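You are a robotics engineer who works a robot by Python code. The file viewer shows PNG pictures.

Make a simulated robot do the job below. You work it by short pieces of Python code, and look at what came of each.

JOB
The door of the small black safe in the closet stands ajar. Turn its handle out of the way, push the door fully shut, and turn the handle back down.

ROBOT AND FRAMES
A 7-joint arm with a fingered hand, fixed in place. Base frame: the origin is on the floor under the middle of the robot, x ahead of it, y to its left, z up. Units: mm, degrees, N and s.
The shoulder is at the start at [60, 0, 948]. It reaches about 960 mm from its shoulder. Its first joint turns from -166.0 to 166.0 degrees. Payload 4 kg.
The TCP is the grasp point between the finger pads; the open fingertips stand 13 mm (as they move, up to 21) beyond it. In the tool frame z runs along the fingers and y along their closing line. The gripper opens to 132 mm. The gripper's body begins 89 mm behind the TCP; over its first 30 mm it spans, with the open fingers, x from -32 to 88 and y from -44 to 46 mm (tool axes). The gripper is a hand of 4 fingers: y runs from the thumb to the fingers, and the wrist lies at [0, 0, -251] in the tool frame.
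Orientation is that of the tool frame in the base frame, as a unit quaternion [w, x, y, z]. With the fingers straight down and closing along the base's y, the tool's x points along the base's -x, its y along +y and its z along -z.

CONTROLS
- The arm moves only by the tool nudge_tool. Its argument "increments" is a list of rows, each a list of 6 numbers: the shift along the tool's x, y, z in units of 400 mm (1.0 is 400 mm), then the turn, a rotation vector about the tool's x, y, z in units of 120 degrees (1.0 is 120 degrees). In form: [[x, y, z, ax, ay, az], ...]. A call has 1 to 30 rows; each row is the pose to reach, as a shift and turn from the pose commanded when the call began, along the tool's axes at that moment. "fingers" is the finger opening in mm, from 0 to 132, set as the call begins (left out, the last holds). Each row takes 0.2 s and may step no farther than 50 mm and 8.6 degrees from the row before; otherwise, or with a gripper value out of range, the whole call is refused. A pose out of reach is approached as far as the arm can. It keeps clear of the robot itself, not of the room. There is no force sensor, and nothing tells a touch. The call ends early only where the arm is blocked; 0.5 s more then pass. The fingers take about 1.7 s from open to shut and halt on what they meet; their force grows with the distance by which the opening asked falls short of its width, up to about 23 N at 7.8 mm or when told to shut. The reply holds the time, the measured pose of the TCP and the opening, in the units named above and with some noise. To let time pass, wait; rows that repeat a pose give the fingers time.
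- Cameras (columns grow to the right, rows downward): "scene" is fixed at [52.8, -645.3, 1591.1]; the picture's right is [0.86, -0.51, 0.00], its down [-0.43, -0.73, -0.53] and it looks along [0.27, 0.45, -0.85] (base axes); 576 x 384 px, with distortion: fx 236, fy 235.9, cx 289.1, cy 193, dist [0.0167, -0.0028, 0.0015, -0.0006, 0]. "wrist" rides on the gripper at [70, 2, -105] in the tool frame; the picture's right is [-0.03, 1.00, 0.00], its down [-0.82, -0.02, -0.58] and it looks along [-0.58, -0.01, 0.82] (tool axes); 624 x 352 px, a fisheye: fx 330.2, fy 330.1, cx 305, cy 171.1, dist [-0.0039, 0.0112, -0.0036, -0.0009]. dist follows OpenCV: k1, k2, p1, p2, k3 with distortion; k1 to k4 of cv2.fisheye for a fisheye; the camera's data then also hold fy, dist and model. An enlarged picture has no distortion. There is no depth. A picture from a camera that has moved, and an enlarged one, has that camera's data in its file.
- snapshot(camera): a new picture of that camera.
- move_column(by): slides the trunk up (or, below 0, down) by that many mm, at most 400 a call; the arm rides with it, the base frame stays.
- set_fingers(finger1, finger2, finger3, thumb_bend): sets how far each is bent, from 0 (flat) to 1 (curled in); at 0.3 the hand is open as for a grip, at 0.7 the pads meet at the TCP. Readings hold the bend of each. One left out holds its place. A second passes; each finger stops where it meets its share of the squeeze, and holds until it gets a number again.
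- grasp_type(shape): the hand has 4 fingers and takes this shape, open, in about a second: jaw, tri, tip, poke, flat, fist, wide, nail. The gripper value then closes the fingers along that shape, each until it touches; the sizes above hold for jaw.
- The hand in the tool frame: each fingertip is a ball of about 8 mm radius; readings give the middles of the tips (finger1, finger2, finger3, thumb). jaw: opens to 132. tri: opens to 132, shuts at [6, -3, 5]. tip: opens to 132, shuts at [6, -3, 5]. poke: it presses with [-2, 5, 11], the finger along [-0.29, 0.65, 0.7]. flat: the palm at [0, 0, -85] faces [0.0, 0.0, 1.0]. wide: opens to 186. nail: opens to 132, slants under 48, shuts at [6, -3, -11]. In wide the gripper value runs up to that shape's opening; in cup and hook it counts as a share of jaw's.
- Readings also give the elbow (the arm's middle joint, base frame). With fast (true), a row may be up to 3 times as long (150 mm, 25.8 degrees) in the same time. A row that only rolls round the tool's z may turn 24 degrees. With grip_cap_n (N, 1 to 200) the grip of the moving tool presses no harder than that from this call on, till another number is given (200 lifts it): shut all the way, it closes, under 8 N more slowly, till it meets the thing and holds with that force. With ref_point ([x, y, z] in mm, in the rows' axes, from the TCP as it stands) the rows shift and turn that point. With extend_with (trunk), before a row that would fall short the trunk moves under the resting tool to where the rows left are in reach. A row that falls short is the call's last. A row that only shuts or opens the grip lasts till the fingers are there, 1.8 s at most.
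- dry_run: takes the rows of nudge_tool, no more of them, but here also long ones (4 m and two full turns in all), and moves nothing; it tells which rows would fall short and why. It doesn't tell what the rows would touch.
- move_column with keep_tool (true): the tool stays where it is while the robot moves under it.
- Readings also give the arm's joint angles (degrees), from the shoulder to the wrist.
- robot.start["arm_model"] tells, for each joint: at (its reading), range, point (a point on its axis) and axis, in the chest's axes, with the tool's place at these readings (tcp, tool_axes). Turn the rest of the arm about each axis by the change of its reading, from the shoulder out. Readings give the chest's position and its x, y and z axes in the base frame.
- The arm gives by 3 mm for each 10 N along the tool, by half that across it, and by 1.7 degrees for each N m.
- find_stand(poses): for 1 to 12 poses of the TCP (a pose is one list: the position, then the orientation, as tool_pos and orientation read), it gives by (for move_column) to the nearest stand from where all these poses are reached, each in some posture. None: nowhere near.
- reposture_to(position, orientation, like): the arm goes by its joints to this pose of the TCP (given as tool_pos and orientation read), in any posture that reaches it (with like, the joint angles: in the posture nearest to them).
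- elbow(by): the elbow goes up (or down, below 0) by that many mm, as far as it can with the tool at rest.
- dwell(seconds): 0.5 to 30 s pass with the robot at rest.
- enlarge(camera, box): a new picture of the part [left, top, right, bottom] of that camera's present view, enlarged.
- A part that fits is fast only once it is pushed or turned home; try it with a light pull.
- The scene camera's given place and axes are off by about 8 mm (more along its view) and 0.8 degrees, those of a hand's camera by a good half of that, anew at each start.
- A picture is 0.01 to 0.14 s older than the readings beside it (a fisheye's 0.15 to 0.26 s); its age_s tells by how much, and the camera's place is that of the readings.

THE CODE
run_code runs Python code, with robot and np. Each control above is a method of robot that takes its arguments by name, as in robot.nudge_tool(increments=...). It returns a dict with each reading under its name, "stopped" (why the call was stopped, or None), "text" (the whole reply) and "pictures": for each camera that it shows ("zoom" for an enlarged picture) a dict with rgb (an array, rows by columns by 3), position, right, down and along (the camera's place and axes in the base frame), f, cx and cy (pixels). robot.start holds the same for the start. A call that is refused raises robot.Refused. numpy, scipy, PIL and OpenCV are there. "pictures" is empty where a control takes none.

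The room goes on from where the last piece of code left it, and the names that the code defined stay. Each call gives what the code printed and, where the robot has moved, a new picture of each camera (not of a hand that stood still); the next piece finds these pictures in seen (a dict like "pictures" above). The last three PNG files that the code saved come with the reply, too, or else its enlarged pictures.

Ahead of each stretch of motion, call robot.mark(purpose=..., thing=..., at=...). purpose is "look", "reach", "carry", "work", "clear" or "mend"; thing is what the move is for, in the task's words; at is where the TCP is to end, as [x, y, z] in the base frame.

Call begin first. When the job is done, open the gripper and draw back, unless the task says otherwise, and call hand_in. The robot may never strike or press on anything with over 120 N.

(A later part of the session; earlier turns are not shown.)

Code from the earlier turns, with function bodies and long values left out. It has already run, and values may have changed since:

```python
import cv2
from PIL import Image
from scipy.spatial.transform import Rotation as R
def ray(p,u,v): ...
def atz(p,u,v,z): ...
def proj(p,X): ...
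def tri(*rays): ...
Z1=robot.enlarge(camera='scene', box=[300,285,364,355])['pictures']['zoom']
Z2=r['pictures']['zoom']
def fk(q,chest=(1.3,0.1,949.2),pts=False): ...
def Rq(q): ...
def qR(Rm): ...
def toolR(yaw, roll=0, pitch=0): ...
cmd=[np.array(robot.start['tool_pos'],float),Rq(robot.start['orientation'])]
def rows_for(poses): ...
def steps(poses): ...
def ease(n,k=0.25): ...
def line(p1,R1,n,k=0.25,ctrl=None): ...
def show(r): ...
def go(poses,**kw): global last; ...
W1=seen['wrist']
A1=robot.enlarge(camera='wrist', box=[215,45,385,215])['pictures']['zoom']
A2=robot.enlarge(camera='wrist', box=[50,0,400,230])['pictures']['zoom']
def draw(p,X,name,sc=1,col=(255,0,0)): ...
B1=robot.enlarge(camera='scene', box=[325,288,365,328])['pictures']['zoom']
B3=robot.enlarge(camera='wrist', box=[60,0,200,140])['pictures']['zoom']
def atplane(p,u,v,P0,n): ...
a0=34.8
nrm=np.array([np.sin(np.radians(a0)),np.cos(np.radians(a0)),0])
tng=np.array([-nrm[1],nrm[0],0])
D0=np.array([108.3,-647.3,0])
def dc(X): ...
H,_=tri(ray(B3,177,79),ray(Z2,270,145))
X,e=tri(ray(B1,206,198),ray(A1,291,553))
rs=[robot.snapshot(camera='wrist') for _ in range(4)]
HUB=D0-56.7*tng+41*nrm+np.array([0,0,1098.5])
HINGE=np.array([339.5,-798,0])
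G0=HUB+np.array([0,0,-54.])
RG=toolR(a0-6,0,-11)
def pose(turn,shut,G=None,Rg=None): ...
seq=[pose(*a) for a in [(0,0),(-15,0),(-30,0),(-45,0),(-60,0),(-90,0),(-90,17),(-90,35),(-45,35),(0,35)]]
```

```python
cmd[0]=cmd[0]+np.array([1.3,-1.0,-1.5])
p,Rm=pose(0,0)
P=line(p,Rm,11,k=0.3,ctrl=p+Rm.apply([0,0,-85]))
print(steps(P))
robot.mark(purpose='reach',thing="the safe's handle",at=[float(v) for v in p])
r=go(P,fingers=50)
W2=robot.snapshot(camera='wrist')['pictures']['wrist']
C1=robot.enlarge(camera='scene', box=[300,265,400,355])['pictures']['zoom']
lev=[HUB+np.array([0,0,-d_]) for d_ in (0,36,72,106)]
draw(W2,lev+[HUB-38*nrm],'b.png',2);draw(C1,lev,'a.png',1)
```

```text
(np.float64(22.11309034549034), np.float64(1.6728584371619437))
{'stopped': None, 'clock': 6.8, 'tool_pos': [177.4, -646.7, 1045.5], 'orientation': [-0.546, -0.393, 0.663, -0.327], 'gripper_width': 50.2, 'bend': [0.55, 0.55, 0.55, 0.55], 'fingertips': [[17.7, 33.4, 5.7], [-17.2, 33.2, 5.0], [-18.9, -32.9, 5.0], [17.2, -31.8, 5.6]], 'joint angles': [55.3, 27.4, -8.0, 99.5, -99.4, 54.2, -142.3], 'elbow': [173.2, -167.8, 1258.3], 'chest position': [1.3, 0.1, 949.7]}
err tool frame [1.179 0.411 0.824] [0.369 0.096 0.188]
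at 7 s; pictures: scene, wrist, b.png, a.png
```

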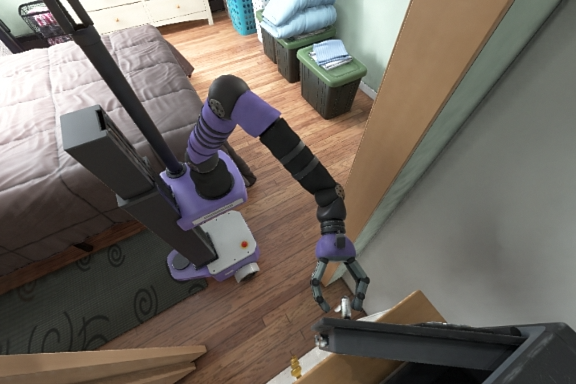

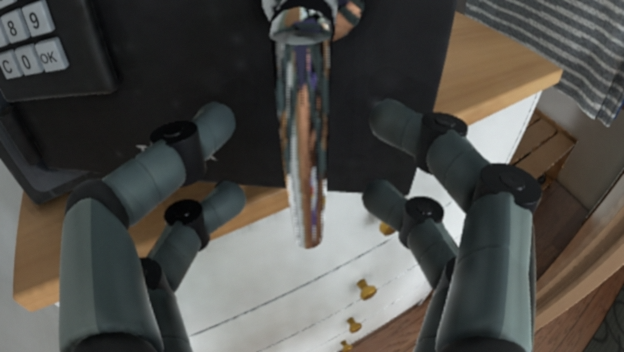

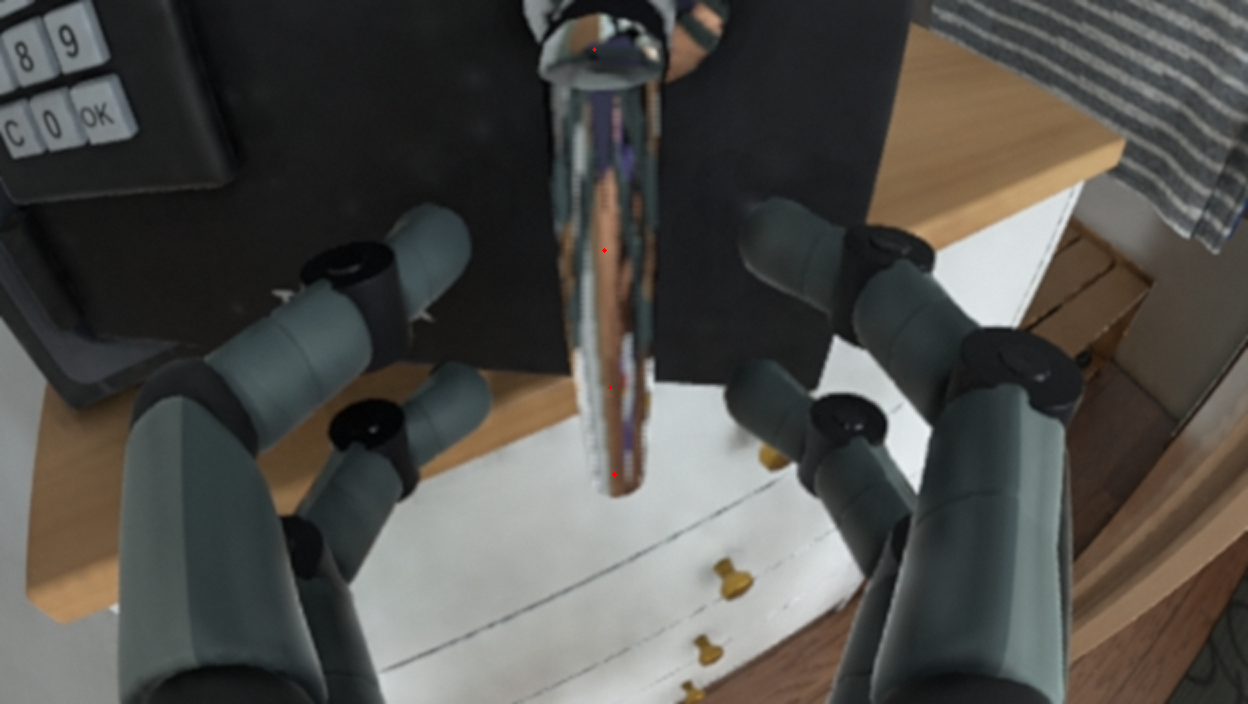

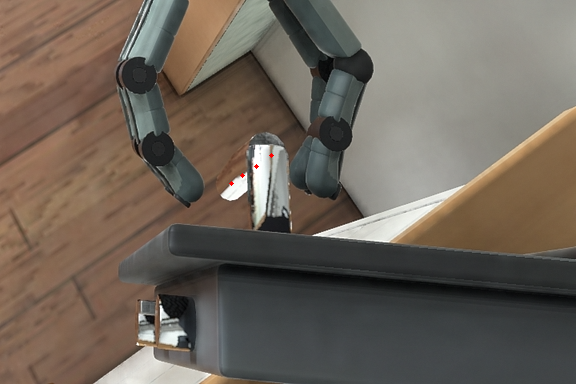

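```python
C2=robot.enlarge(camera='wrist', box=[180,0,440,260])['pictures']['zoom']
X,e=tri(ray(W2,309.5,238),ray(A1,291,553));print('tip',dc(X),e)
X,e=tri(ray(W2,301,36),ray(A1,264,211));print('hub end',dc(X),e)
X,e=tri(ray(W2,407,193),ray(A1,506,516));print('door corner',dc(X),e)
tp=np.array(last['tool_pos']);Rt=Rq(last['orientation'])
print([dc(t_) for t_ in tp+Rt.apply(last['fingertips'])])
draw(C1,tp+Rt.apply(last['fingertips']),'a.png',2)
Image.fromarray(C2['rgb']).save('b.png')
```

```text
tip [ -54.619   46.816 1000.572] [0.09914576944397699, 0.09914576944407523]
hub end [ -54.019   53.278 1100.991] [0.8910823394953041, 0.8910823394953903]
door corner [ -0.489   1.922 985.866] [1.1182217071133926, 1.118221707113612]
[array([ -24.116,   27.35 , 1061.654]), array([ -23.663,   34.633, 1027.517]), array([ -89.332,   42.237, 1026.142]), array([ -88.899,   34.726, 1061.472])]
at 7 s; pictures: a.png, b.png
```

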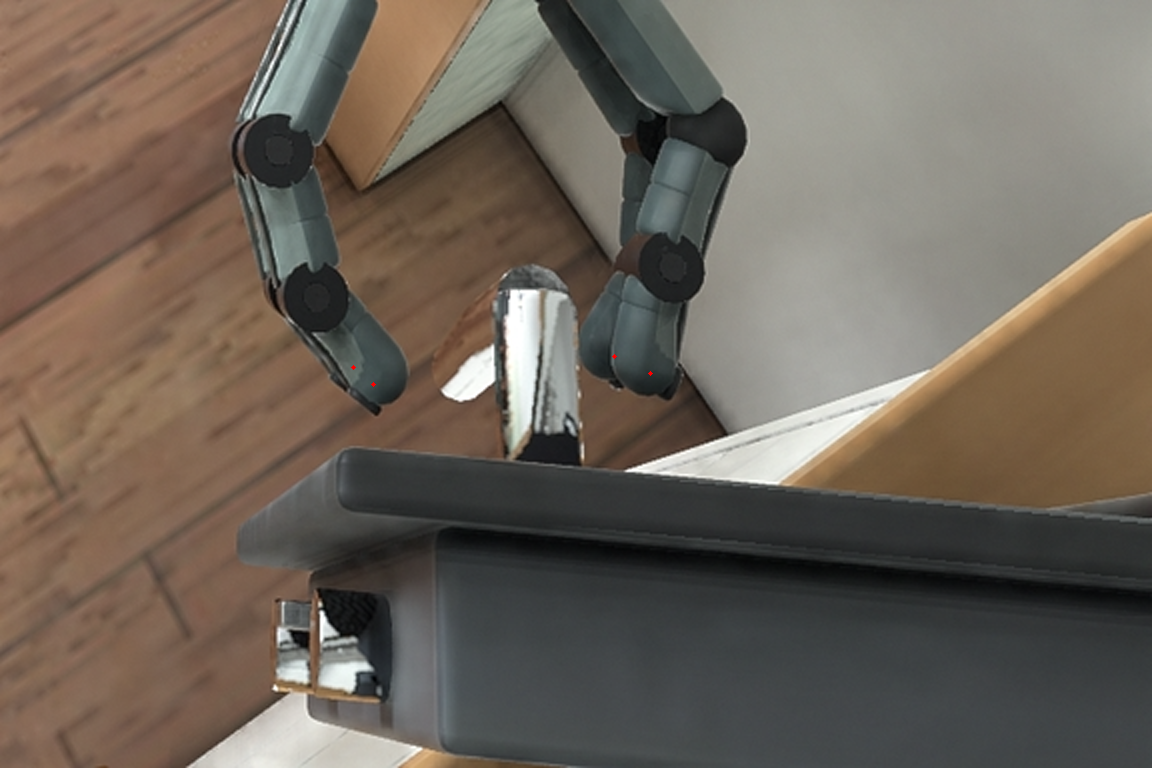

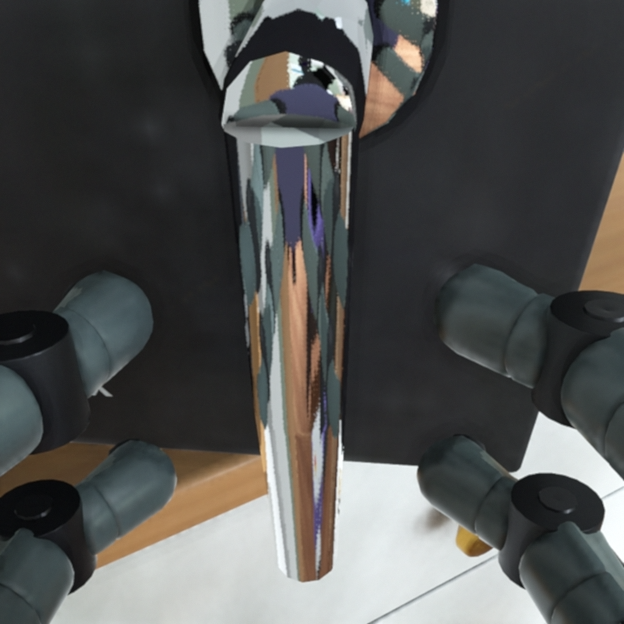

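```python
G0=G0+3*nrm
p,Rm=pose(0,0)
robot.mark(purpose='reach',thing="the safe's handle",at=[float(v) for v in p])
r=go([(p,Rm)]*5,fingers=0)
E0=robot.enlarge(camera='scene', box=[300,275,380,360])['pictures']['zoom']
```

```text
{'stopped': None, 'clock': 8.3, 'tool_pos': [179.2, -644.4, 1044.8], 'orientation': [-0.546, -0.393, 0.664, -0.326], 'gripper_width': 16.4, 'bend': [0.65, 0.65, 0.66, 0.64], 'fingertips': [[18.6, 15.3, 5.1], [-17.8, 16.2, 4.6], [-18.8, -15.0, 5.6], [17.8, -15.1, 5.0]], 'joint angles': [55.0, 27.2, -8.0, 99.8, -99.2, 54.6, -142.2], 'elbow': [174.7, -171.2, 1262.6], 'chest position': [1.2, 0.2, 949.7]}
err tool frame [0.511 0.256 1.056] [ 0.255 -0.012  0.171]
at 8 s; pictures: scene, wrist, 035_zoom.png
```

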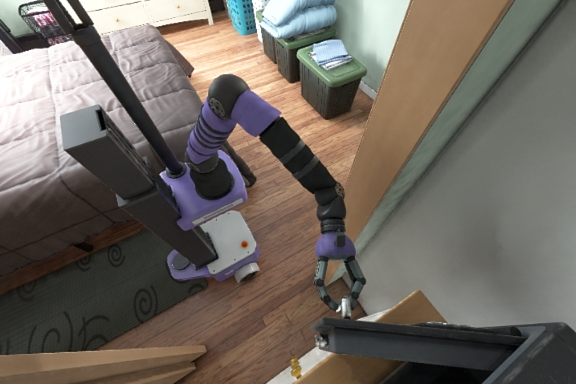

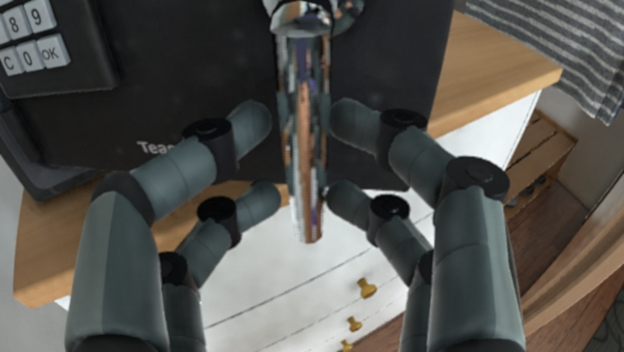

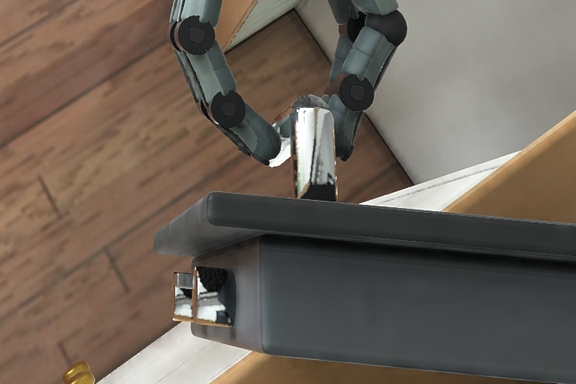

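```python
robot.mark(purpose='work',thing="the safe's handle",at=[float(v) for v in pose(10,0)[0]])
r=go([pose(t,0) for t in (1.5,4,7,10)])
E1=robot.enlarge(camera='scene', box=[300,275,380,360])['pictures']['zoom']
F1=robot.enlarge(camera='wrist', box=[180,0,440,260])['pictures']['zoom']
```

```text
{'stopped': None, 'clock': 9.5, 'tool_pos': [181.3, -645.9, 1045.5], 'orientation': [-0.521, -0.343, 0.687, -0.373], 'gripper_width': 12.9, 'bend': [0.67, 0.63, 0.71, 0.67], 'fingertips': [[18.3, 13.2, 5.0], [-18.4, 19.4, 5.1], [-18.5, -6.4, 3.0], [18.4, -11.6, 4.4]], 'joint angles': [55.0, 27.6, -8.0, 99.6, -100.5, 54.4, -132.6], 'elbow': [173.4, -168.7, 1258.7], 'chest position': [-1.4, -0.5, 948.2]}
err tool frame [1.445 6.883 0.199] [-0.955 -0.365 -0.869]
at 10 s; pictures: scene, wrist, 038_zoom.png, 039_zoom.png
```

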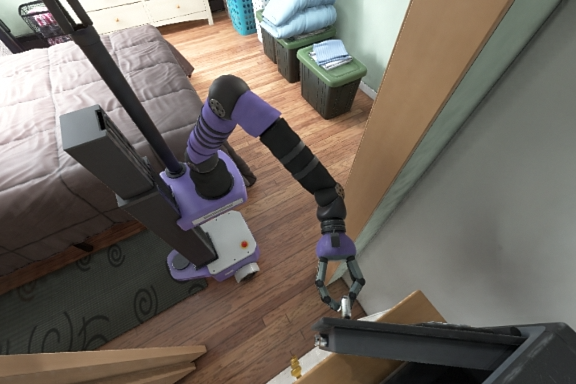

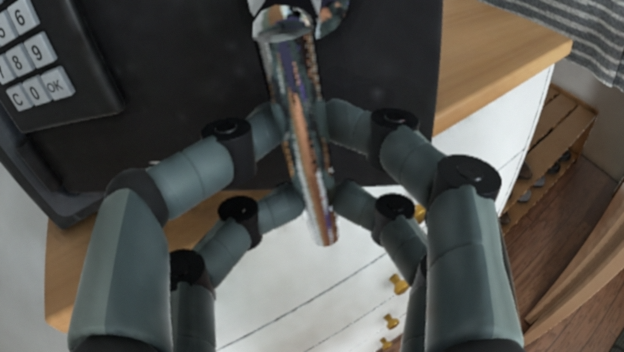

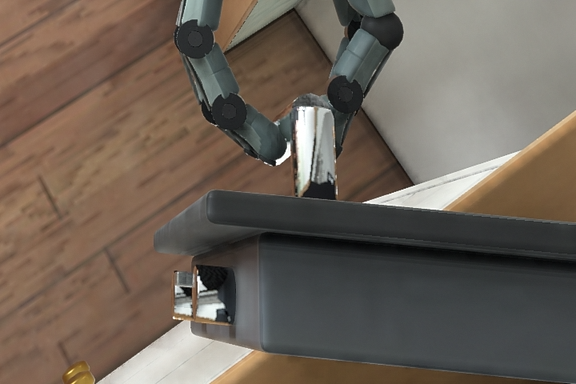

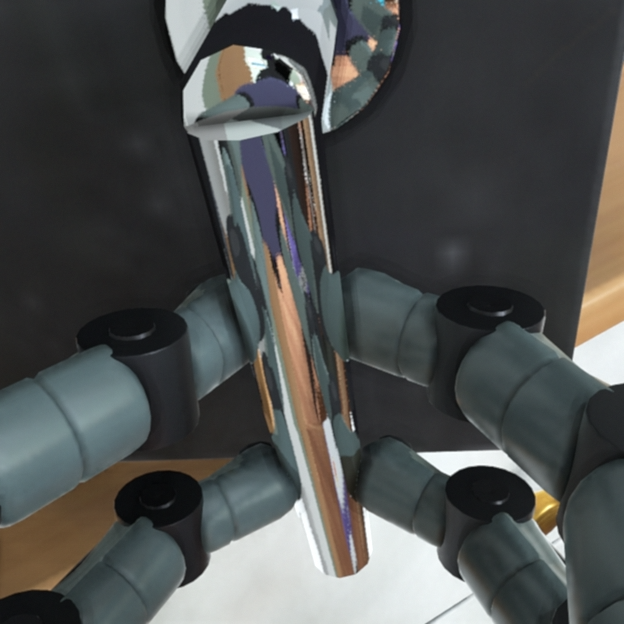

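```python
robot.mark(purpose='work',thing="the safe's handle",at=[float(v) for v in pose(-11,0)[0]])
r=go([pose(t,0) for t in (7,2,-3,-7.5,-11)])
E2=robot.enlarge(camera='scene', box=[300,275,380,360])['pictures']['zoom']
F2=robot.enlarge(camera='wrist', box=[180,0,440,260])['pictures']['zoom']
```

```text
{'stopped': None, 'clock': 11.0, 'tool_pos': [178.8, -641.3, 1045.8], 'orientation': [-0.564, -0.446, 0.642, -0.264], 'gripper_width': 12.8, 'bend': [0.67, 0.71, 0.65, 0.67], 'fingertips': [[18.2, 13.3, 5.0], [-18.1, 6.7, 2.4], [-18.0, -17.2, 4.6], [19.5, -11.4, 4.4]], 'joint angles': [54.2, 26.9, -8.7, 98.5, -94.8, 54.4, -155.6], 'elbow': [174.6, -166.4, 1263.8], 'chest position': [1.8, 0.4, 947.6]}
err tool frame [ 1.745 -7.942 -0.679] [ 1.044 -0.801  1.285]
at 11 s; pictures: scene, wrist, 042_zoom.png, 043_zoom.png
```

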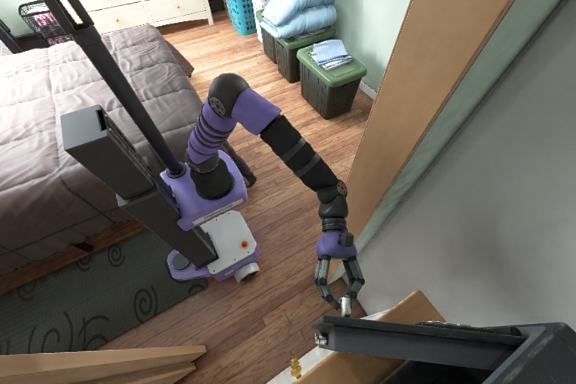

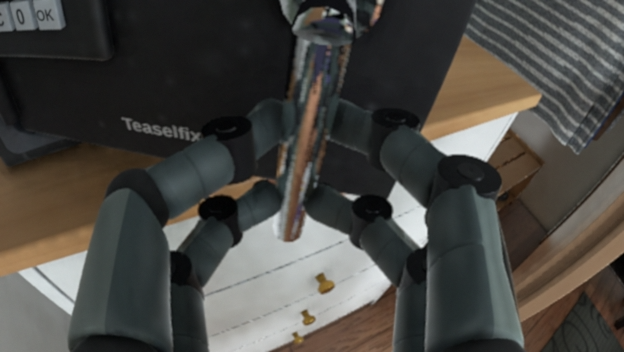

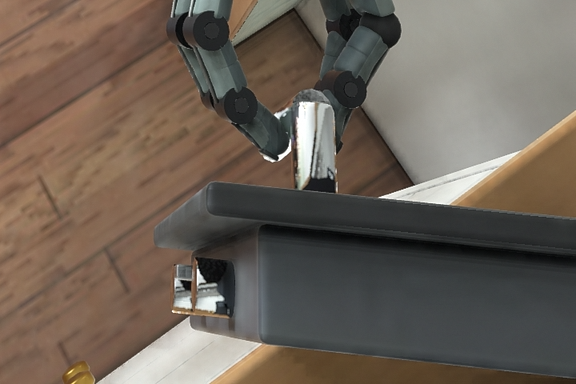

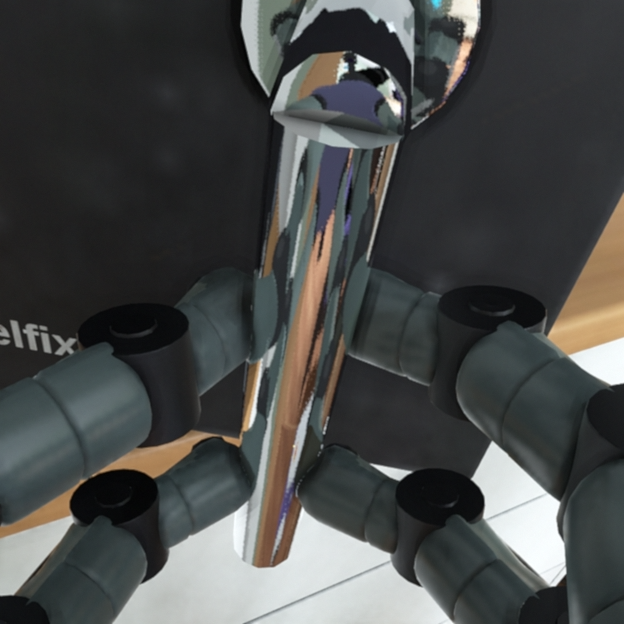

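```python
def lever_angle(p,hubuv,tipuv,n=nrm,off=46):
    t=np.array([-n[1],n[0],0])
    a=atplane(p,*hubuv,D0+(off+5)*nrm,n); b=atplane(p,*tipuv,D0+off*nrm,n); d=b-a
    return dc(a),dc(b),np.degrees(np.arctan2(d@t,-d[2]))
print(lever_angle(C2,(290,126),(305,570)))
print(lever_angle(F1,(249,120),(340,564)))
print(lever_angle(F2,(338,128),(262,556),off=50))
for q,ch,tp_,o_,t_ in [([55.0,27.2,-8.0,99.8,-99.2,54.6,-142.2],[1.2,0.2,949.7],[179.2,-644.4,1044.8],[-0.546,-0.393,0.664,-0.326],0),
   ([55.0,27.6,-8.0,99.6,-100.5,54.4,-132.6],[-1.4,-0.5,948.2],[181.3,-645.9,1045.5],[-0.521,-0.343,0.687,-0.373],10),
   ([54.2,26.9,-8.7,98.5,-94.8,54.4,-155.6],[1.8,0.4,947.6],[178.8,-641.3,1045.8],[-0.564,-0.446,0.642,-0.264],-11)]:
    p,Rm=fk(q,np.array(ch)); pc,Rc=pose(t_,0)
    print(t_,'fk-cmd',Rc.inv().apply(p-pc),np.degrees((Rc.inv()*R.from_matrix(Rm)).as_rotvec()),'meas-cmd',Rc.inv().apply(np.array(tp_)-pc),np.degrees((Rc.inv()*Rq(o_)).as_rotvec()))
print(last['text'])
im=np.vstack([E_['rgb'][150:370,130:400] for E_ in (E0,E1,E2)])
Image.fromarray(cv2.resize(im,None,fx=2,fy=2,interpolation=cv2.INTER_CUBIC)).save('a.png')
```

```text
(array([ -54.304,   51.   , 1098.958]), array([-55.372,  46.   , 994.139]), np.float64(-0.583704112964862))
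(array([ -53.593,   51.   , 1100.827]), array([-57.732,  46.   , 994.929]), np.float64(-2.238741367130706))
(array([ -56.262,   55.   , 1101.434]), array([-55.007,  50.   , 997.137]), np.float64(0.6894835374563913))
0 fk-cmd [1.847 0.406 0.057] [0.19  0.    0.271] meas-cmd [0.511 0.256 1.056] [ 0.255 -0.012  0.171]
10 fk-cmd [1.459 6.725 2.264] [-0.903 -0.418 -0.837] meas-cmd [1.445 6.883 0.199] [-0.955 -0.365 -0.869]
-11 fk-cmd [ 1.077 -7.726 -1.709] [ 1.108 -0.778  1.284] meas-cmd [ 1.745 -7.942 -0.679] [ 1.044 -0.801  1.285]
clock: 11.0
tool_pos: [178.8, -641.3, 1045.8]
orientation: [-0.564, -0.446, 0.642, -0.264]
gripper_width: 12.8
shape: jaw
bend: [0.67, 0.71, 0.65, 0.67]
fingertips: [[18.2, 13.3, 5.0], [-18.1, 6.7, 2.4], [-18.0, -17.2, 4.6], [19.5, -11.4, 4.4]]
joint angles: [54.2, 26.9, -8.7, 98.5, -94.8, 54.4, -155.6]
elbow: [174.6, -166.4, 1263.8]
joints allow a turn about the tool's z of: [330.0, -10.0]
trunk travel left (down, up): [-393.0, 197.0]
chest position: [1.8, 0.4, 947.6]
chest axes: [[1.0, 0.0001, -0.0009], [-0.0001, 1.0, 0.0009], [0.0009, -0.0009, 1.0]]
at 11 s; pictures: a.png
```

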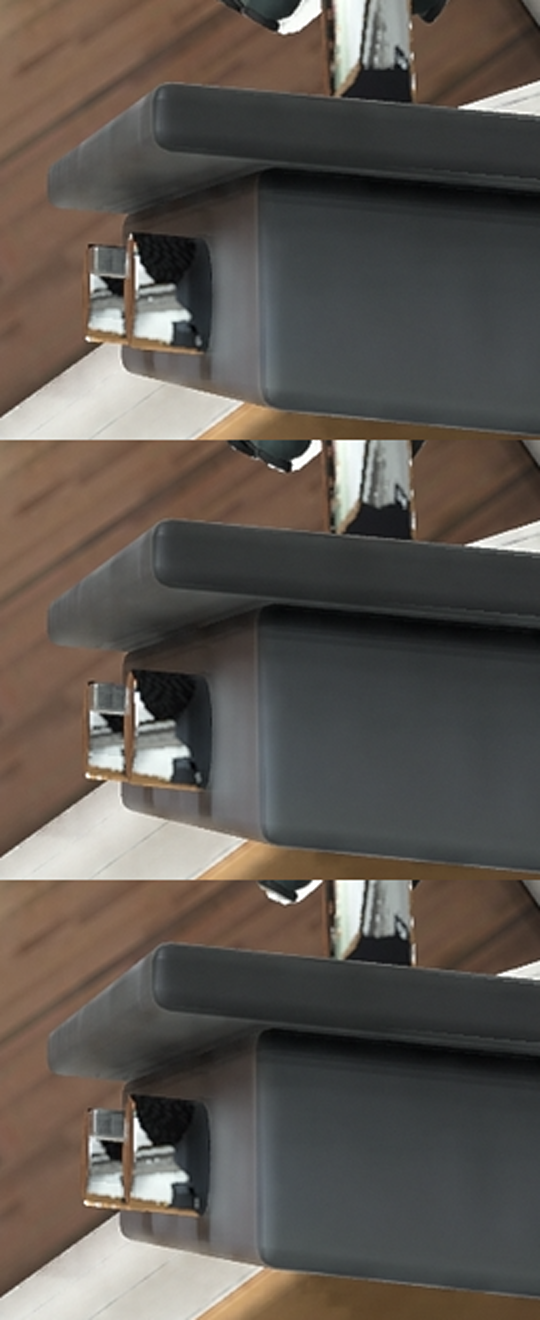

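```python
from scipy import ndimage as ndi, optimize as opt
def gray(E): return cv2.GaussianBlur(cv2.cvtColor(np.ascontiguousarray(E['rgb']),cv2.COLOR_RGB2GRAY).astype(np.float32),(0,0),0.8)
def reg(A,B,box,init):
    a=gray(A);b=gray(B);x0,y0,x1,y1=box
    yy,xx=np.mgrid[y0:y1,x0:x1].astype(float);pa=a[y0:y1,x0:x1];pa=(pa-pa.mean())/pa.std()
    def f(s):
        pb=ndi.map_coordinates(b,[yy+s[1],xx+s[0]],order=3,prefilter=False); pb=(pb-pb.mean())/pb.std(); return ((pa-pb)**2).mean()
    r_=opt.minimize(f,init,method='Nelder-Mead',options=dict(initial_simplex=np.array(init)+np.array([[0,0],[1,0],[0,1.]]))); return r_.x,r_.fun
boxes=dict(topcorner=(200,186,225,222),botcorner=(150,228,166,258),bolt1end=(190,263,203,327),bolt2end=(168,268,182,322),bolt1base=(224,270,242,328),boxbot=(186,326,204,342),boxedge=(250,238,275,356))
for n,b in boxes.items(): print(n,reg(E0,E1,b,[0,-1]),reg(E0,E2,b,[-1,-9]))
# what a rigid door turn would give
for n,(u,v,z) in dict(topcorner=(208,200,1214),botcorner=(155,245,984),bolt1end=(195,295,1160),bolt2end=(174,295,1040)).items():
    X=atz(E0,u,v,z); X2=HINGE+R.from_euler('z',-0.9,degrees=True).apply(X-HINGE); print(n,dc(X),proj(E0,X2)-proj(E0,X),proj(E0,X+tng)-proj(E0,X))
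im=np.vstack([E_['rgb'][245:345,160:280] for E_ in (E0,E1,E2)])
Image.fromarray(cv2.resize(im,None,fx=4,fy=4,interpolation=cv2.INTER_CUBIC)).save('a.png')
```

```text
topcorner (array([ 0.123, -1.821]), np.float64(0.012856227345764637)) (array([ 0.57 , -9.297]), np.float64(0.09478232264518738))
botcorner (array([ 0.197, -0.787]), np.float64(0.04306802898645401)) (array([ 1.371, -6.649]), np.float64(0.2504391074180603))
bolt1end (array([-0.132, -1.62 ]), np.float64(0.03249266371130943)) (array([-0.694, -8.832]), np.float64(0.06305288523435593))
bolt2end (array([-0.147, -1.514]), np.float64(0.04090545326471329)) (array([-0.564, -7.874]), np.float64(0.0800648108124733))
bolt1base (array([-0.262, -1.698]), np.float64(0.007838079705834389)) (array([-1.05 , -9.151]), np.float64(0.01453631091862917))
boxbot (array([-0.155, -1.45 ]), np.float64(0.006029435899108648)) (array([-1.01 , -7.171]), np.float64(0.029254406690597534))
boxedge (array([ 0.022, -1.715]), np.float64(0.0064371307380497456)) (array([ -1.161, -10.906]), np.float64(0.04007510840892792))
topcorner [   1.695   -1.474 1214.   ] [[ -0.346 -15.837]] [[-3.248 -0.28 ]]
botcorner [ -0.049  -5.504 984.   ] [[ -0.121 -10.196]] [[-2.053 -0.181]]
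bolt1end [  -0.428  -26.31  1160.   ] [[ -1.382 -15.018]] [[-2.956 -0.265]]
bolt2end [  -4.476  -25.97  1040.   ] [[ -0.972 -11.592]] [[-2.311 -0.207]]
at 11 s; pictures: a.png
```

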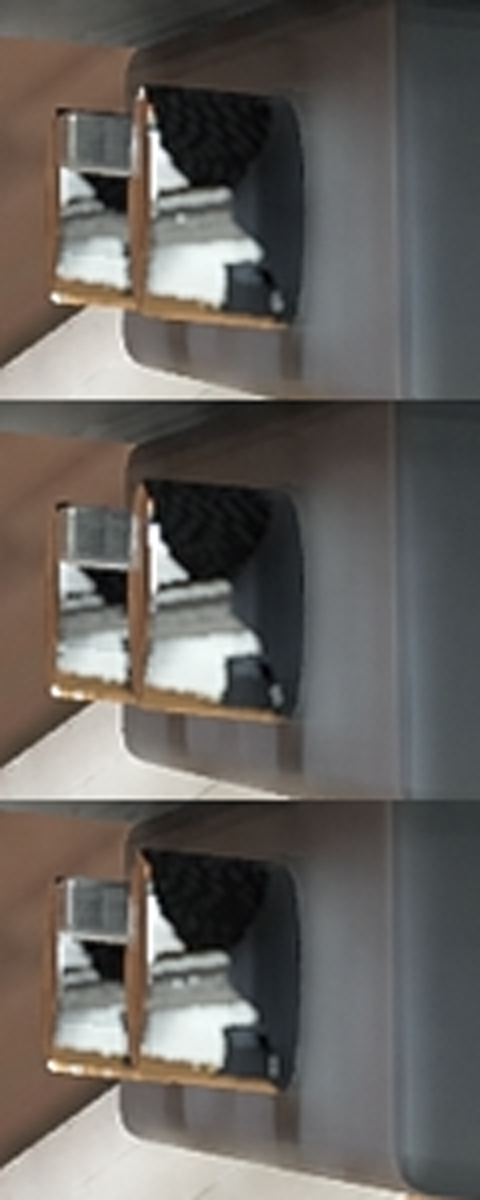

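```python
def edgefit(p,a,b,w=7,n=40,sign=0):
    g=gray(p);a=np.array(a,float);b=np.array(b,float);d=(b-a)/np.linalg.norm(b-a);m=np.array([d[1],-d[0]]);pts=[]
    ss=np.arange(-w,w+.01,.25)
    for t in np.linspace(0,1,n):
        c=a+(b-a)*t;v=ndi.map_coordinates(g,[c[1]+ss*m[1],c[0]+ss*m[0]],order=1);gr=np.gradient(v)
        gr=np.abs(gr) if sign==0 else gr*sign
        i=np.argmax(gr);pts.append(c+ss[i]*m)
    pts=np.array(pts);t=(pts-a)@d;s=(pts-a)@m;keep=np.ones(n,bool)
    for _ in range(4):
        k=np.polyfit(t[keep],s[keep],1);res=s-np.polyval(k,t);keep=np.abs(res)<max(0.6,1.5*np.median(np.abs(res)))
    L=np.linalg.norm(b-a)
    return a+m*k[1],b+m*np.polyval(k,L),keep.sum()
def ang(p,e,off):
    a=atplane(p,*e[0],D0+off*nrm,nrm);b=atplane(p,*e[1],D0+off*nrm,nrm);d=b-a
    return round(float(np.degrees(np.arctan2(d@tng,-d[2]))),2),dc(a),dc(b),e[2]
print('C2 door',ang(C2,edgefit(C2,(620,165),(582,285)),0))
print('F1 door',ang(F1,edgefit(F1,(621,8),(577,335)),0))
print('F2 door',ang(F2,edgefit(F2,(620,198),(551,322)),3))
im=np.hstack([E_['rgb'][80:210,235:365] for E_ in (E0,E1,E2)])
Image.fromarray(cv2.resize(im,None,fx=4,fy=4,interpolation=cv2.INTER_CUBIC)).save('a.png')
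K1=robot.enlarge(camera='wrist', box=[90,0,490,352])['pictures']['zoom']
Image.fromarray(K1['rgb']).save('b.png')
```

```text
C2 door (-0.13, array([   1.328,   -0.   , 1071.018]), array([   1.267,    0.   , 1043.945]), np.int64(36))
F1 door (-1.16, array([   1.943,   -0.   , 1089.307]), array([   0.534,   -0.   , 1019.68 ]), np.int64(31))
F2 door (0.84, array([   1.488,    3.   , 1075.153]), array([   1.961,    3.   , 1042.83 ]), np.int64(38))
at 11 s; pictures: a.png, b.png
```

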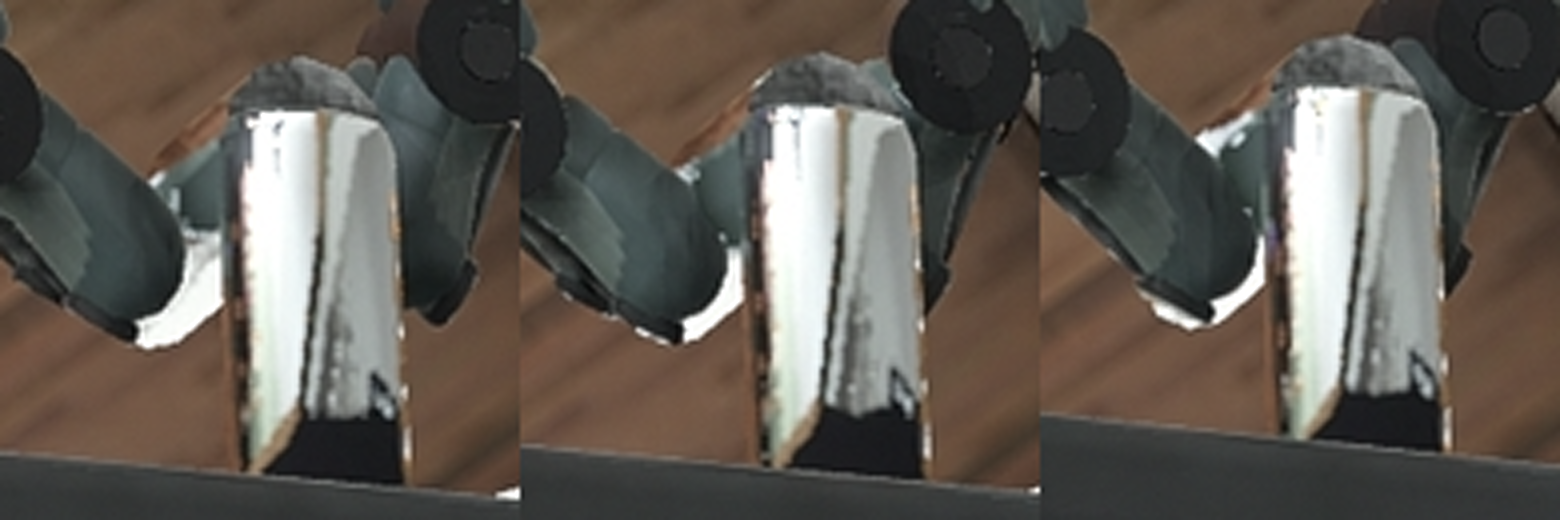

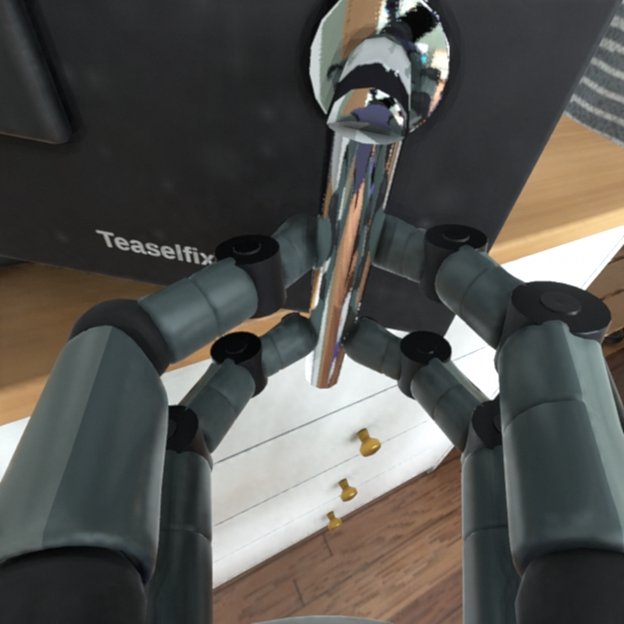

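```python
def jac(q,ch):
    p,Rm=fk(q,ch);J=np.zeros((6,7))
    for i in range(7):
        q2=np.array(q,float);q2[i]+=0.01;p2,R2=fk(q2,ch)
        J[:3,i]=(p2-p)/np.radians(0.01)/1000;J[3:,i]=R.from_matrix(R2@Rm.T).as_rotvec()/np.radians(0.01)
    return J
def ik(q,ch,pc,Rc):
    q=np.array(q,float)
    for _ in range(30):
        p,Rm=fk(q,ch);e=np.r_[(pc-p)/1000,(Rc*R.from_matrix(Rm).inv()).as_rotvec()]
        q+=np.degrees(np.linalg.pinv(jac(q,ch))@e)
    return q
from scipy.linalg import null_space
for q,ch,t_ in [([55.0,27.2,-8.0,99.8,-99.2,54.6,-142.2],[1.2,0.2,949.7],0),([55.0,27.6,-8.0,99.6,-100.5,54.4,-132.6],[-1.4,-0.5,948.2],10),([54.2,26.9,-8.7,98.5,-94.8,54.4,-155.6],[1.8,0.4,947.6],-11)]:
    pc,Rc=pose(t_,0);ch=np.array(ch)
    qi=ik(q,ch,pc,Rc);J=jac(q,ch)
    pl=fk(q,ch)[1]@np.array([-0.018,0,0]);F=fk(q,ch)[1]@np.array([0,1.,0])*np.sign(t_ or 1)
    print(t_,'dq',np.array(q)-qi,'null',null_space(J).ravel(),'tau per N',J.T@np.r_[F,np.cross(pl,F)])
print(robot.start['text'])
```

```text
0 dq [ 0.102 -0.252 -0.009  0.069 -0.127 -0.26   0.158] null [ 0.565 -0.036  0.75  -0.    -0.182  0.284 -0.057] tau per N [ 0.505 -0.067 -0.432  0.222  0.115  0.199 -0.018]
10 dq [ 0.359 -0.336 -0.14   0.123  0.959 -0.153 -1.644] null [ 0.564 -0.036  0.75  -0.    -0.18   0.286 -0.065] tau per N [ 0.494  0.023 -0.403  0.284  0.14   0.17  -0.018]
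-11 dq [ 0.137  0.037  0.53  -0.911  0.947 -1.     0.009] null [ 0.562 -0.039  0.75  -0.    -0.2    0.283 -0.029] tau per N [-0.5    0.167  0.451 -0.149 -0.074 -0.229  0.018]
clock: 0.0
tool_pos: [374.2, -250.5, 1223.5]
orientation: [-0.001, 0.0, 1.0, 0.0]
gripper_width: 132.0
shape: jaw
bend: [0.3, 0.3, 0.3, 0.3]
fingertips: [[18.3, 73.7, 4.7], [-17.7, 73.9, 4.8], [-18.2, -74.1, 5.1], [18.0, -73.8, 4.5]]
joint angles: [41.8, 13.1, 4.6, 51.8, -1.2, 115.2, -127.8]
elbow: [151.1, -77.3, 1298.2]
trunk travel left (down, up): [-393.0, 197.0]
chest position: [1.3, 0.1, 949.2]
chest axes: [[1.0, 0.0001, -0.0001], [-0.0001, 1.0, 0.0], [0.0001, 0.0, 1.0]]
at 11 s; pictures: none, as the robot has not moved
```

```python
for nm,p in (('C2',C2),('F1',F1),('F2',F2)):
    Image.fromarray(cv2.resize(p['rgb'][90:600,160:430],None,fx=2,fy=2,interpolation=cv2.INTER_CUBIC)).save(nm+'.png')
im=np.hstack([np.array(Image.open(n+'.png')) for n in ('C2','F1','F2')]); Image.fromarray(im).save('a.png')
g=(255*np.clip(A1['rgb']/110.,0,1)).astype(np.uint8); Image.fromarray(cv2.resize(g,None,fx=1.6,fy=1.6)).save('b.png')
g=(255*np.clip(A2['rgb']/110.,0,1)).astype(np.uint8); Image.fromarray(cv2.resize(g,None,fx=1.6,fy=1.6)).save('c.png')
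import os
for n in ('C2','F1','F2'): os.remove(n+'.png')
```

```text
at 11 s; pictures: a.png, b.png, c.png
```

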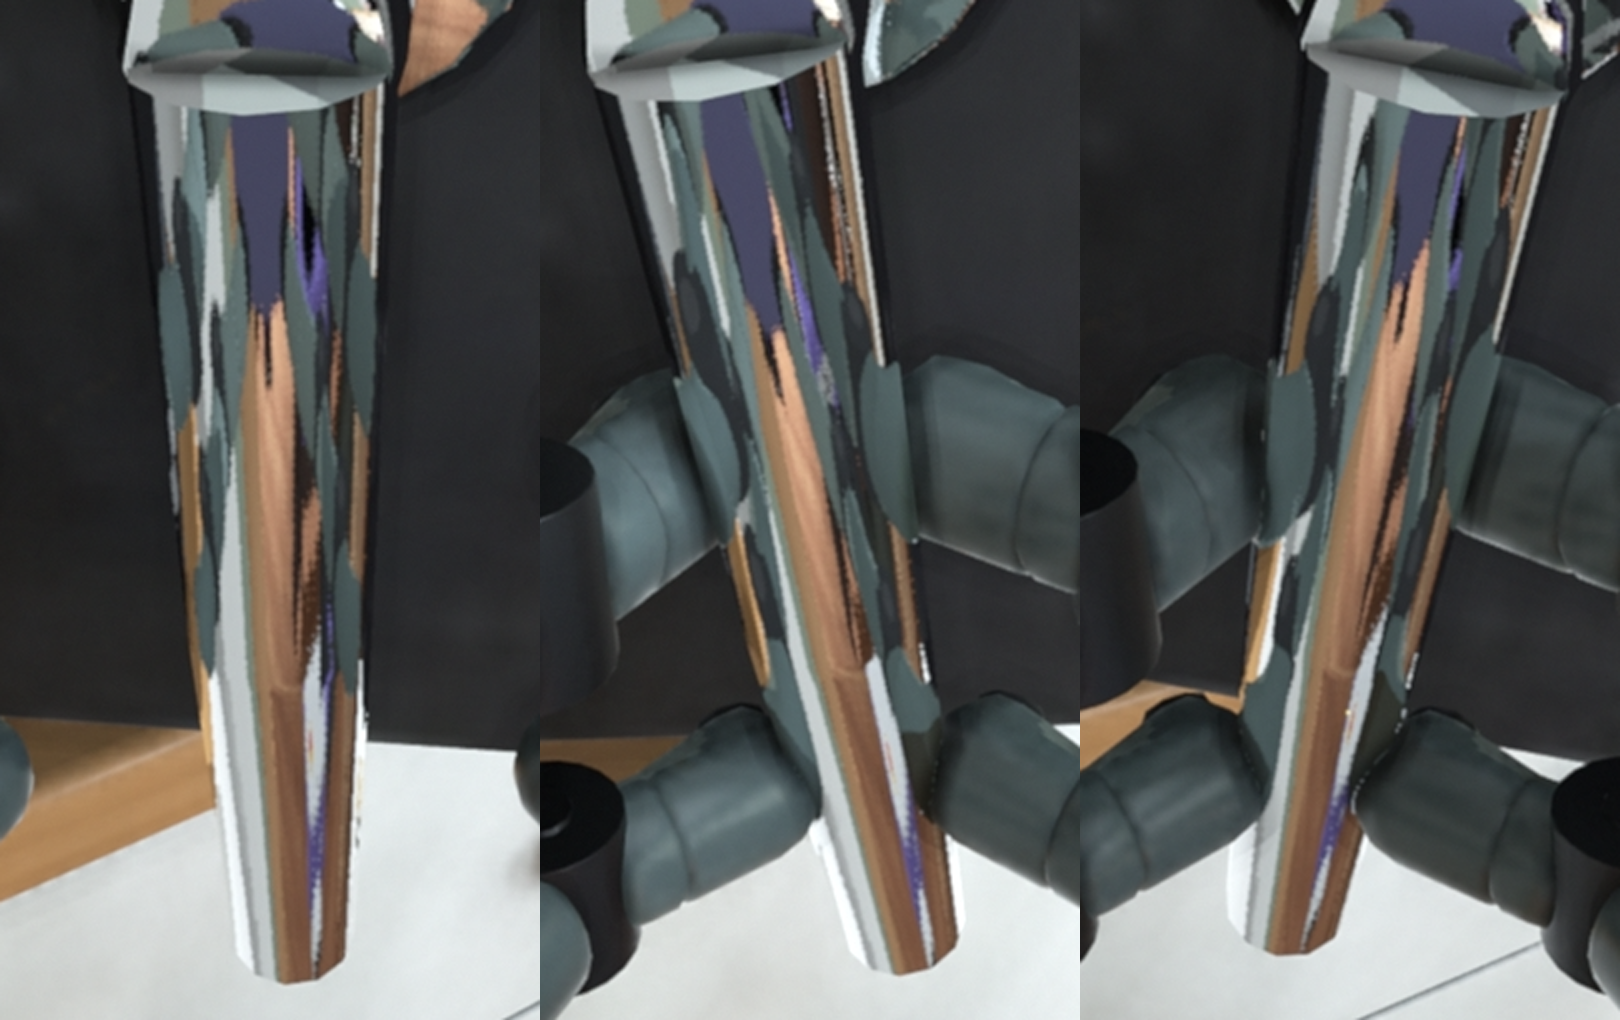

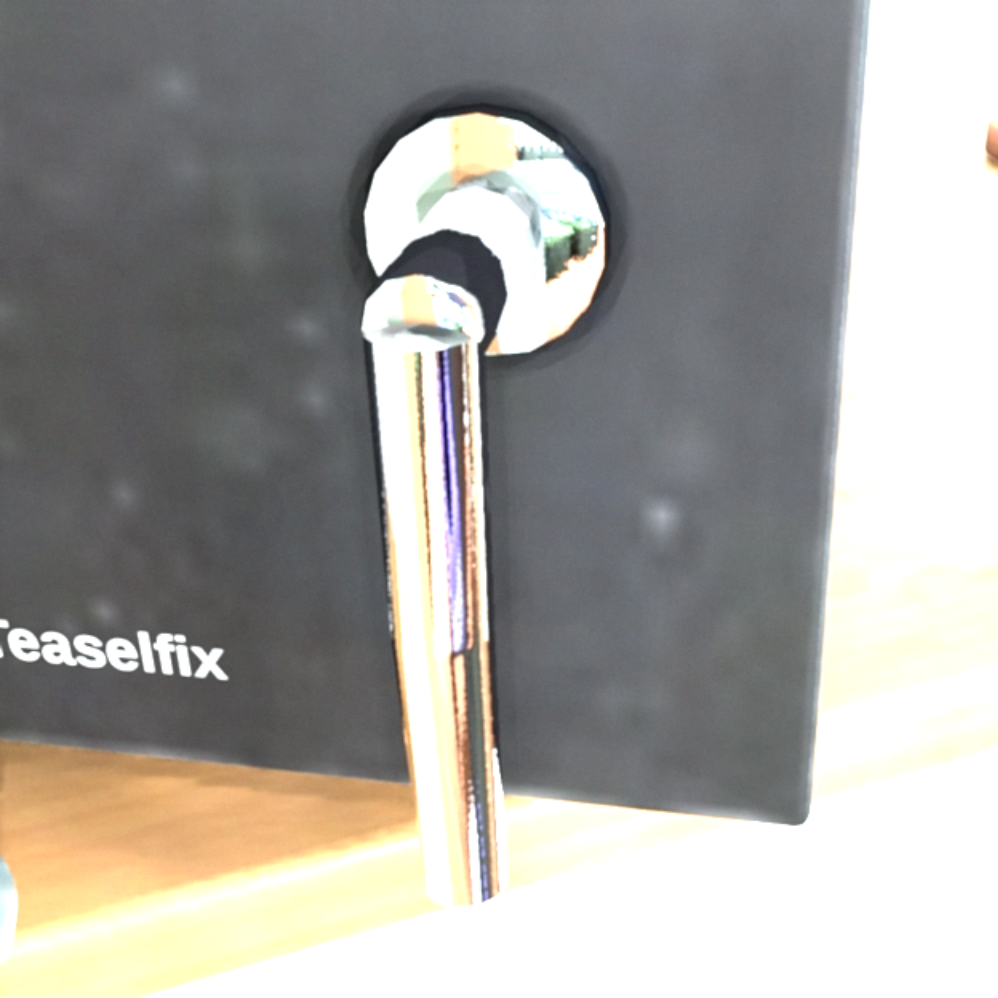

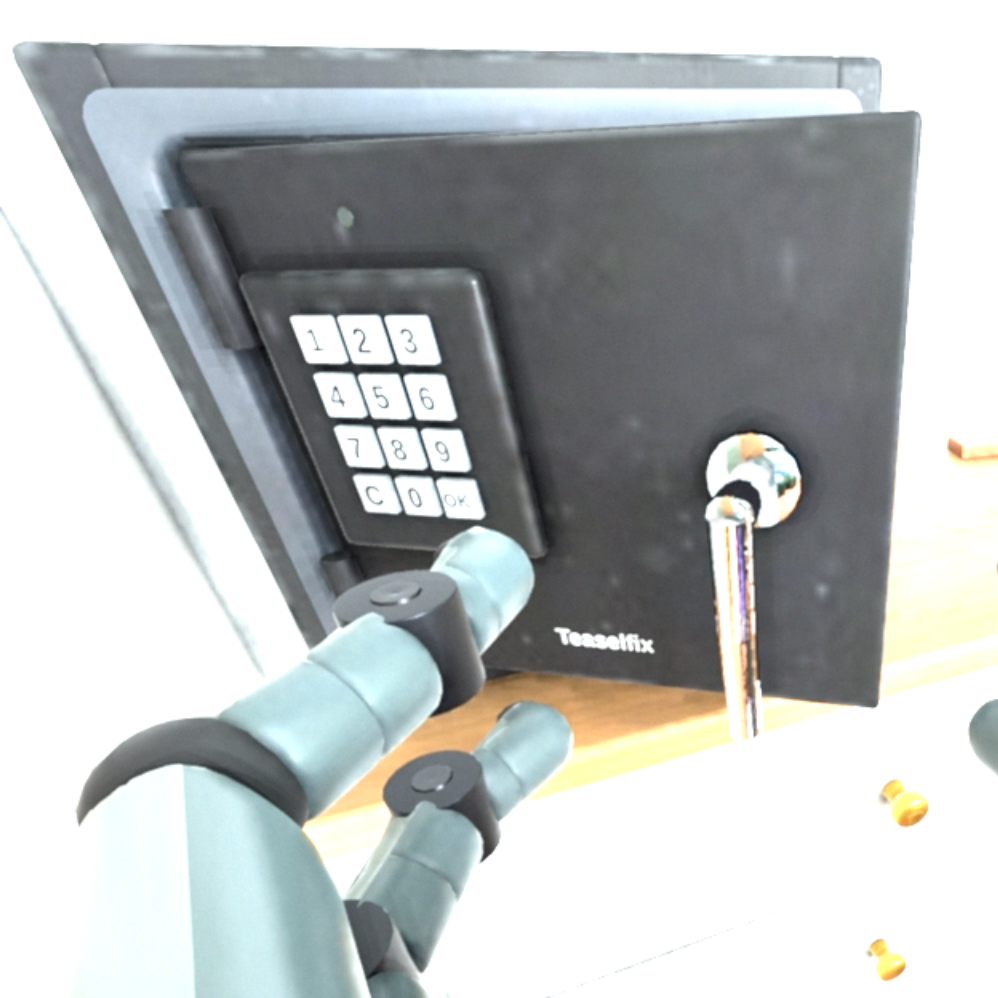

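```python
def c2(u,v): return (160+(u+.5)/2-.5,90+(v+.5)/2-.5)
dat={'C2':(C2,[(131,90),(398,90),(236,950),(346,955)],((620,165),(582,285))),
'F1':(F1,[(56,95),(315,60),(308,945),(420,925)],((621,8),(577,335))),
'F2':(F2,[(225,70),(485,120),(148,915),(258,935)],((620,198),(551,322)))}
for n,(p,pts,de) in dat.items():
    d=[ray(p,*c2(*q))[1] for q in pts]; a=d[0]+d[1];b=d[2]+d[3];N=np.cross(a,b);v=np.cross(N,nrm);v*=np.sign(-v[2])
    la=np.degrees(np.arctan2(v@tng,-v[2]));da=ang(p,edgefit(p,*de),0)[0];print(n,la,da,la-da)
```

```text
C2 -0.3096538133846586 -0.13 -0.17965381338465858
F1 -1.3554110394505474 -1.16 -0.1954110394505475
F2 0.42229317904933 0.84 -0.41770682095066997
at 11 s; pictures: none, as the robot has not moved
```

```python
def pose2(turn,lead,shut=0):
    p,Rm=pose(turn,0); Q=R.from_rotvec(-nrm*np.radians(turn)); p=p+Q.apply(-tng)*lead
    Dr=R.from_euler('z',shut,degrees=True)
    return HINGE+Dr.apply(p-HINGE),Dr*Rm
robot.mark(purpose='work',thing="the safe's handle",at=[float(v) for v in pose2(10,7)[0]])
r=go([pose2(*a) for a in [(-8,0),(-3,0),(2,1),(6,3),(9,5),(10,7)]]);print(r['chest axes'])
E3=robot.enlarge(camera='scene', box=[300,275,380,360])['pictures']['zoom']
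F3=robot.enlarge(camera='wrist', box=[180,0,440,260])['pictures']['zoom']
```

```text
{'stopped': None, 'clock': 12.7, 'tool_pos': [184.5, -648.7, 1046.9], 'orientation': [-0.518, -0.342, 0.691, -0.369], 'gripper_width': 12.9, 'bend': [0.66, 0.65, 0.71, 0.67], 'fingertips': [[18.2, 13.3, 5.0], [-17.8, 18.9, 2.3], [-17.6, -5.7, 3.1], [16.7, -11.4, 3.9]], 'joint angles': [54.2, 28.1, -9.0, 98.3, -98.5, 53.9, -134.2], 'elbow': [174.8, -170.3, 1258.3], 'chest position': [-1.4, 1.9, 949.3]}
err tool frame [2.116 9.513 0.272] [-1.387 -0.951 -0.74 ]
[[1.0, 0.0001, 0.0012], [-0.0001, 1.0, -0.0012], [-0.0012, 0.0012, 1.0]]
at 13 s; pictures: scene, wrist, 047_zoom.png, 048_zoom.png
```

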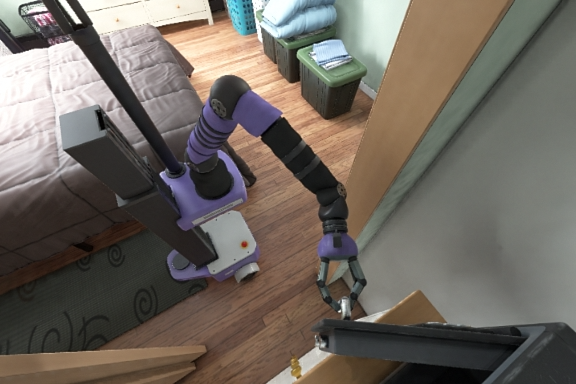

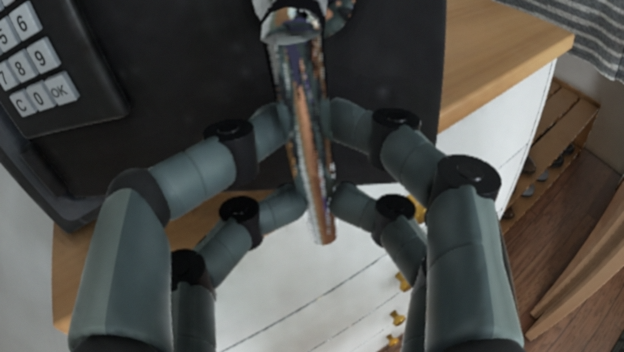

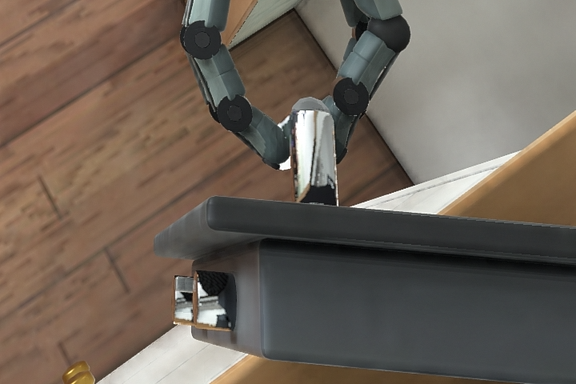

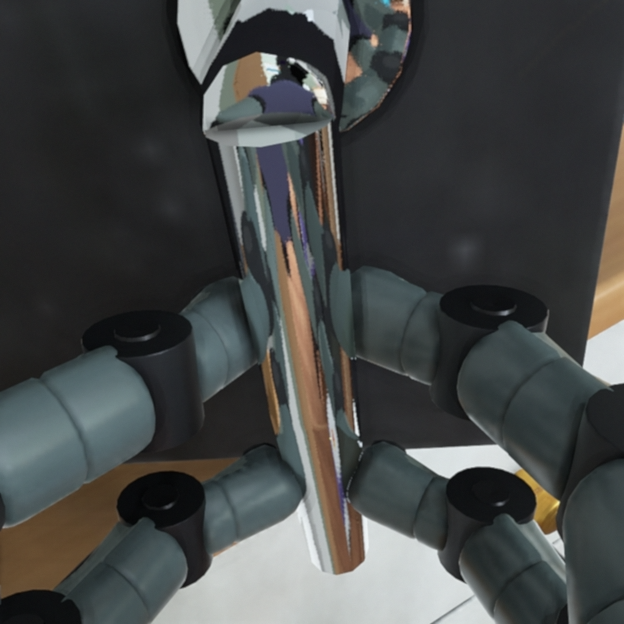

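```python
def lever_from_hand(r,shut=0):
    tp=np.array(r['tool_pos']);Rt=Rq(r['orientation']);t=np.array(r['fingertips'])
    Dr=R.from_euler('z',-shut,degrees=True);out=[]
    for a,b in ((0,3),(1,2)):
        m=tp+Rt.apply((t[a]+t[b])/2);m=HINGE+Dr.apply(m-HINGE);d=m-HUB
        out.append((round(float(np.degrees(np.arctan2(-d@tng,-d[2]))),1),round(float(np.hypot(d@tng,d[2])),1),round(float(d@nrm),1)))
    return out
print(lever_from_hand(last))
a=ray(F3,267,130)[1];b=ray(F3,336,562)[1];v=np.cross(np.cross(a,b),nrm);v*=np.sign(-v[2])
print(np.degrees(np.arctan2(v@tng,-v[2])),ang(F3,edgefit(F3,(621,125),(585,345)),0))
for n in ('bolt1end','bolt2end','bolt1base','boxbot'): print(n,reg(E0,E3,boxes[n],[1,4]))
```

```text
[(6.2, 35.9, -6.7), (2.4, 70.4, 1.8)]
-3.2020167375113706 (-0.14, array([   0.73 ,    0.   , 1068.876]), array([   0.604,    0.   , 1015.102]), np.int64(34))
bolt1end (array([0.255, 3.904]), np.float64(0.07353974133729935))
bolt2end (array([0.11 , 3.366]), np.float64(0.11247608810663223))
bolt1base (array([0.388, 3.988]), np.float64(0.0073326583951711655))
boxbot (array([0.561, 3.198]), np.float64(0.005800483748316765))
at 13 s; pictures: none, as the robot has not moved
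```

```python
robot.mark(purpose='work',thing="the safe's handle",at=[float(v) for v in pose2(21,7)[0]])
r=go([pose2(t,7) for t in (13,17,21)]);print(r['chest axes'],lever_from_hand(r))
E4=robot.enlarge(camera='scene', box=[300,275,380,360])['pictures']['zoom']
F4=robot.enlarge(camera='wrist', box=[180,0,440,260])['pictures']['zoom']
```

```text
{'stopped': None, 'clock': 13.6, 'tool_pos': [192.0, -653.6, 1048.4], 'orientation': [-0.481, -0.281, 0.709, -0.432], 'gripper_width': 12.7, 'bend': [0.66, 0.65, 0.71, 0.67], 'fingertips': [[18.6, 15.1, 6.3], [-17.8, 18.9, 2.3], [-17.6, -5.7, 3.1], [17.4, -10.3, 3.6]], 'joint angles': [55.6, 28.5, -6.8, 98.0, -101.8, 54.5, -121.7], 'elbow': [172.8, -178.8, 1255.7], 'chest position': [-1.3, 0.2, 947.4]}
err tool frame [ 1.658 10.456 -0.003] [-1.566 -0.794 -0.611]
[[1.0, 0.0001, 0.001], [-0.0001, 1.0, -0.0009], [-0.001, 0.0009, 1.0]] [(13.3, 36.0, -7.1), (12.6, 70.9, 2.0)]
at 14 s; pictures: scene, wrist, 051_zoom.png, 052_zoom.png
```

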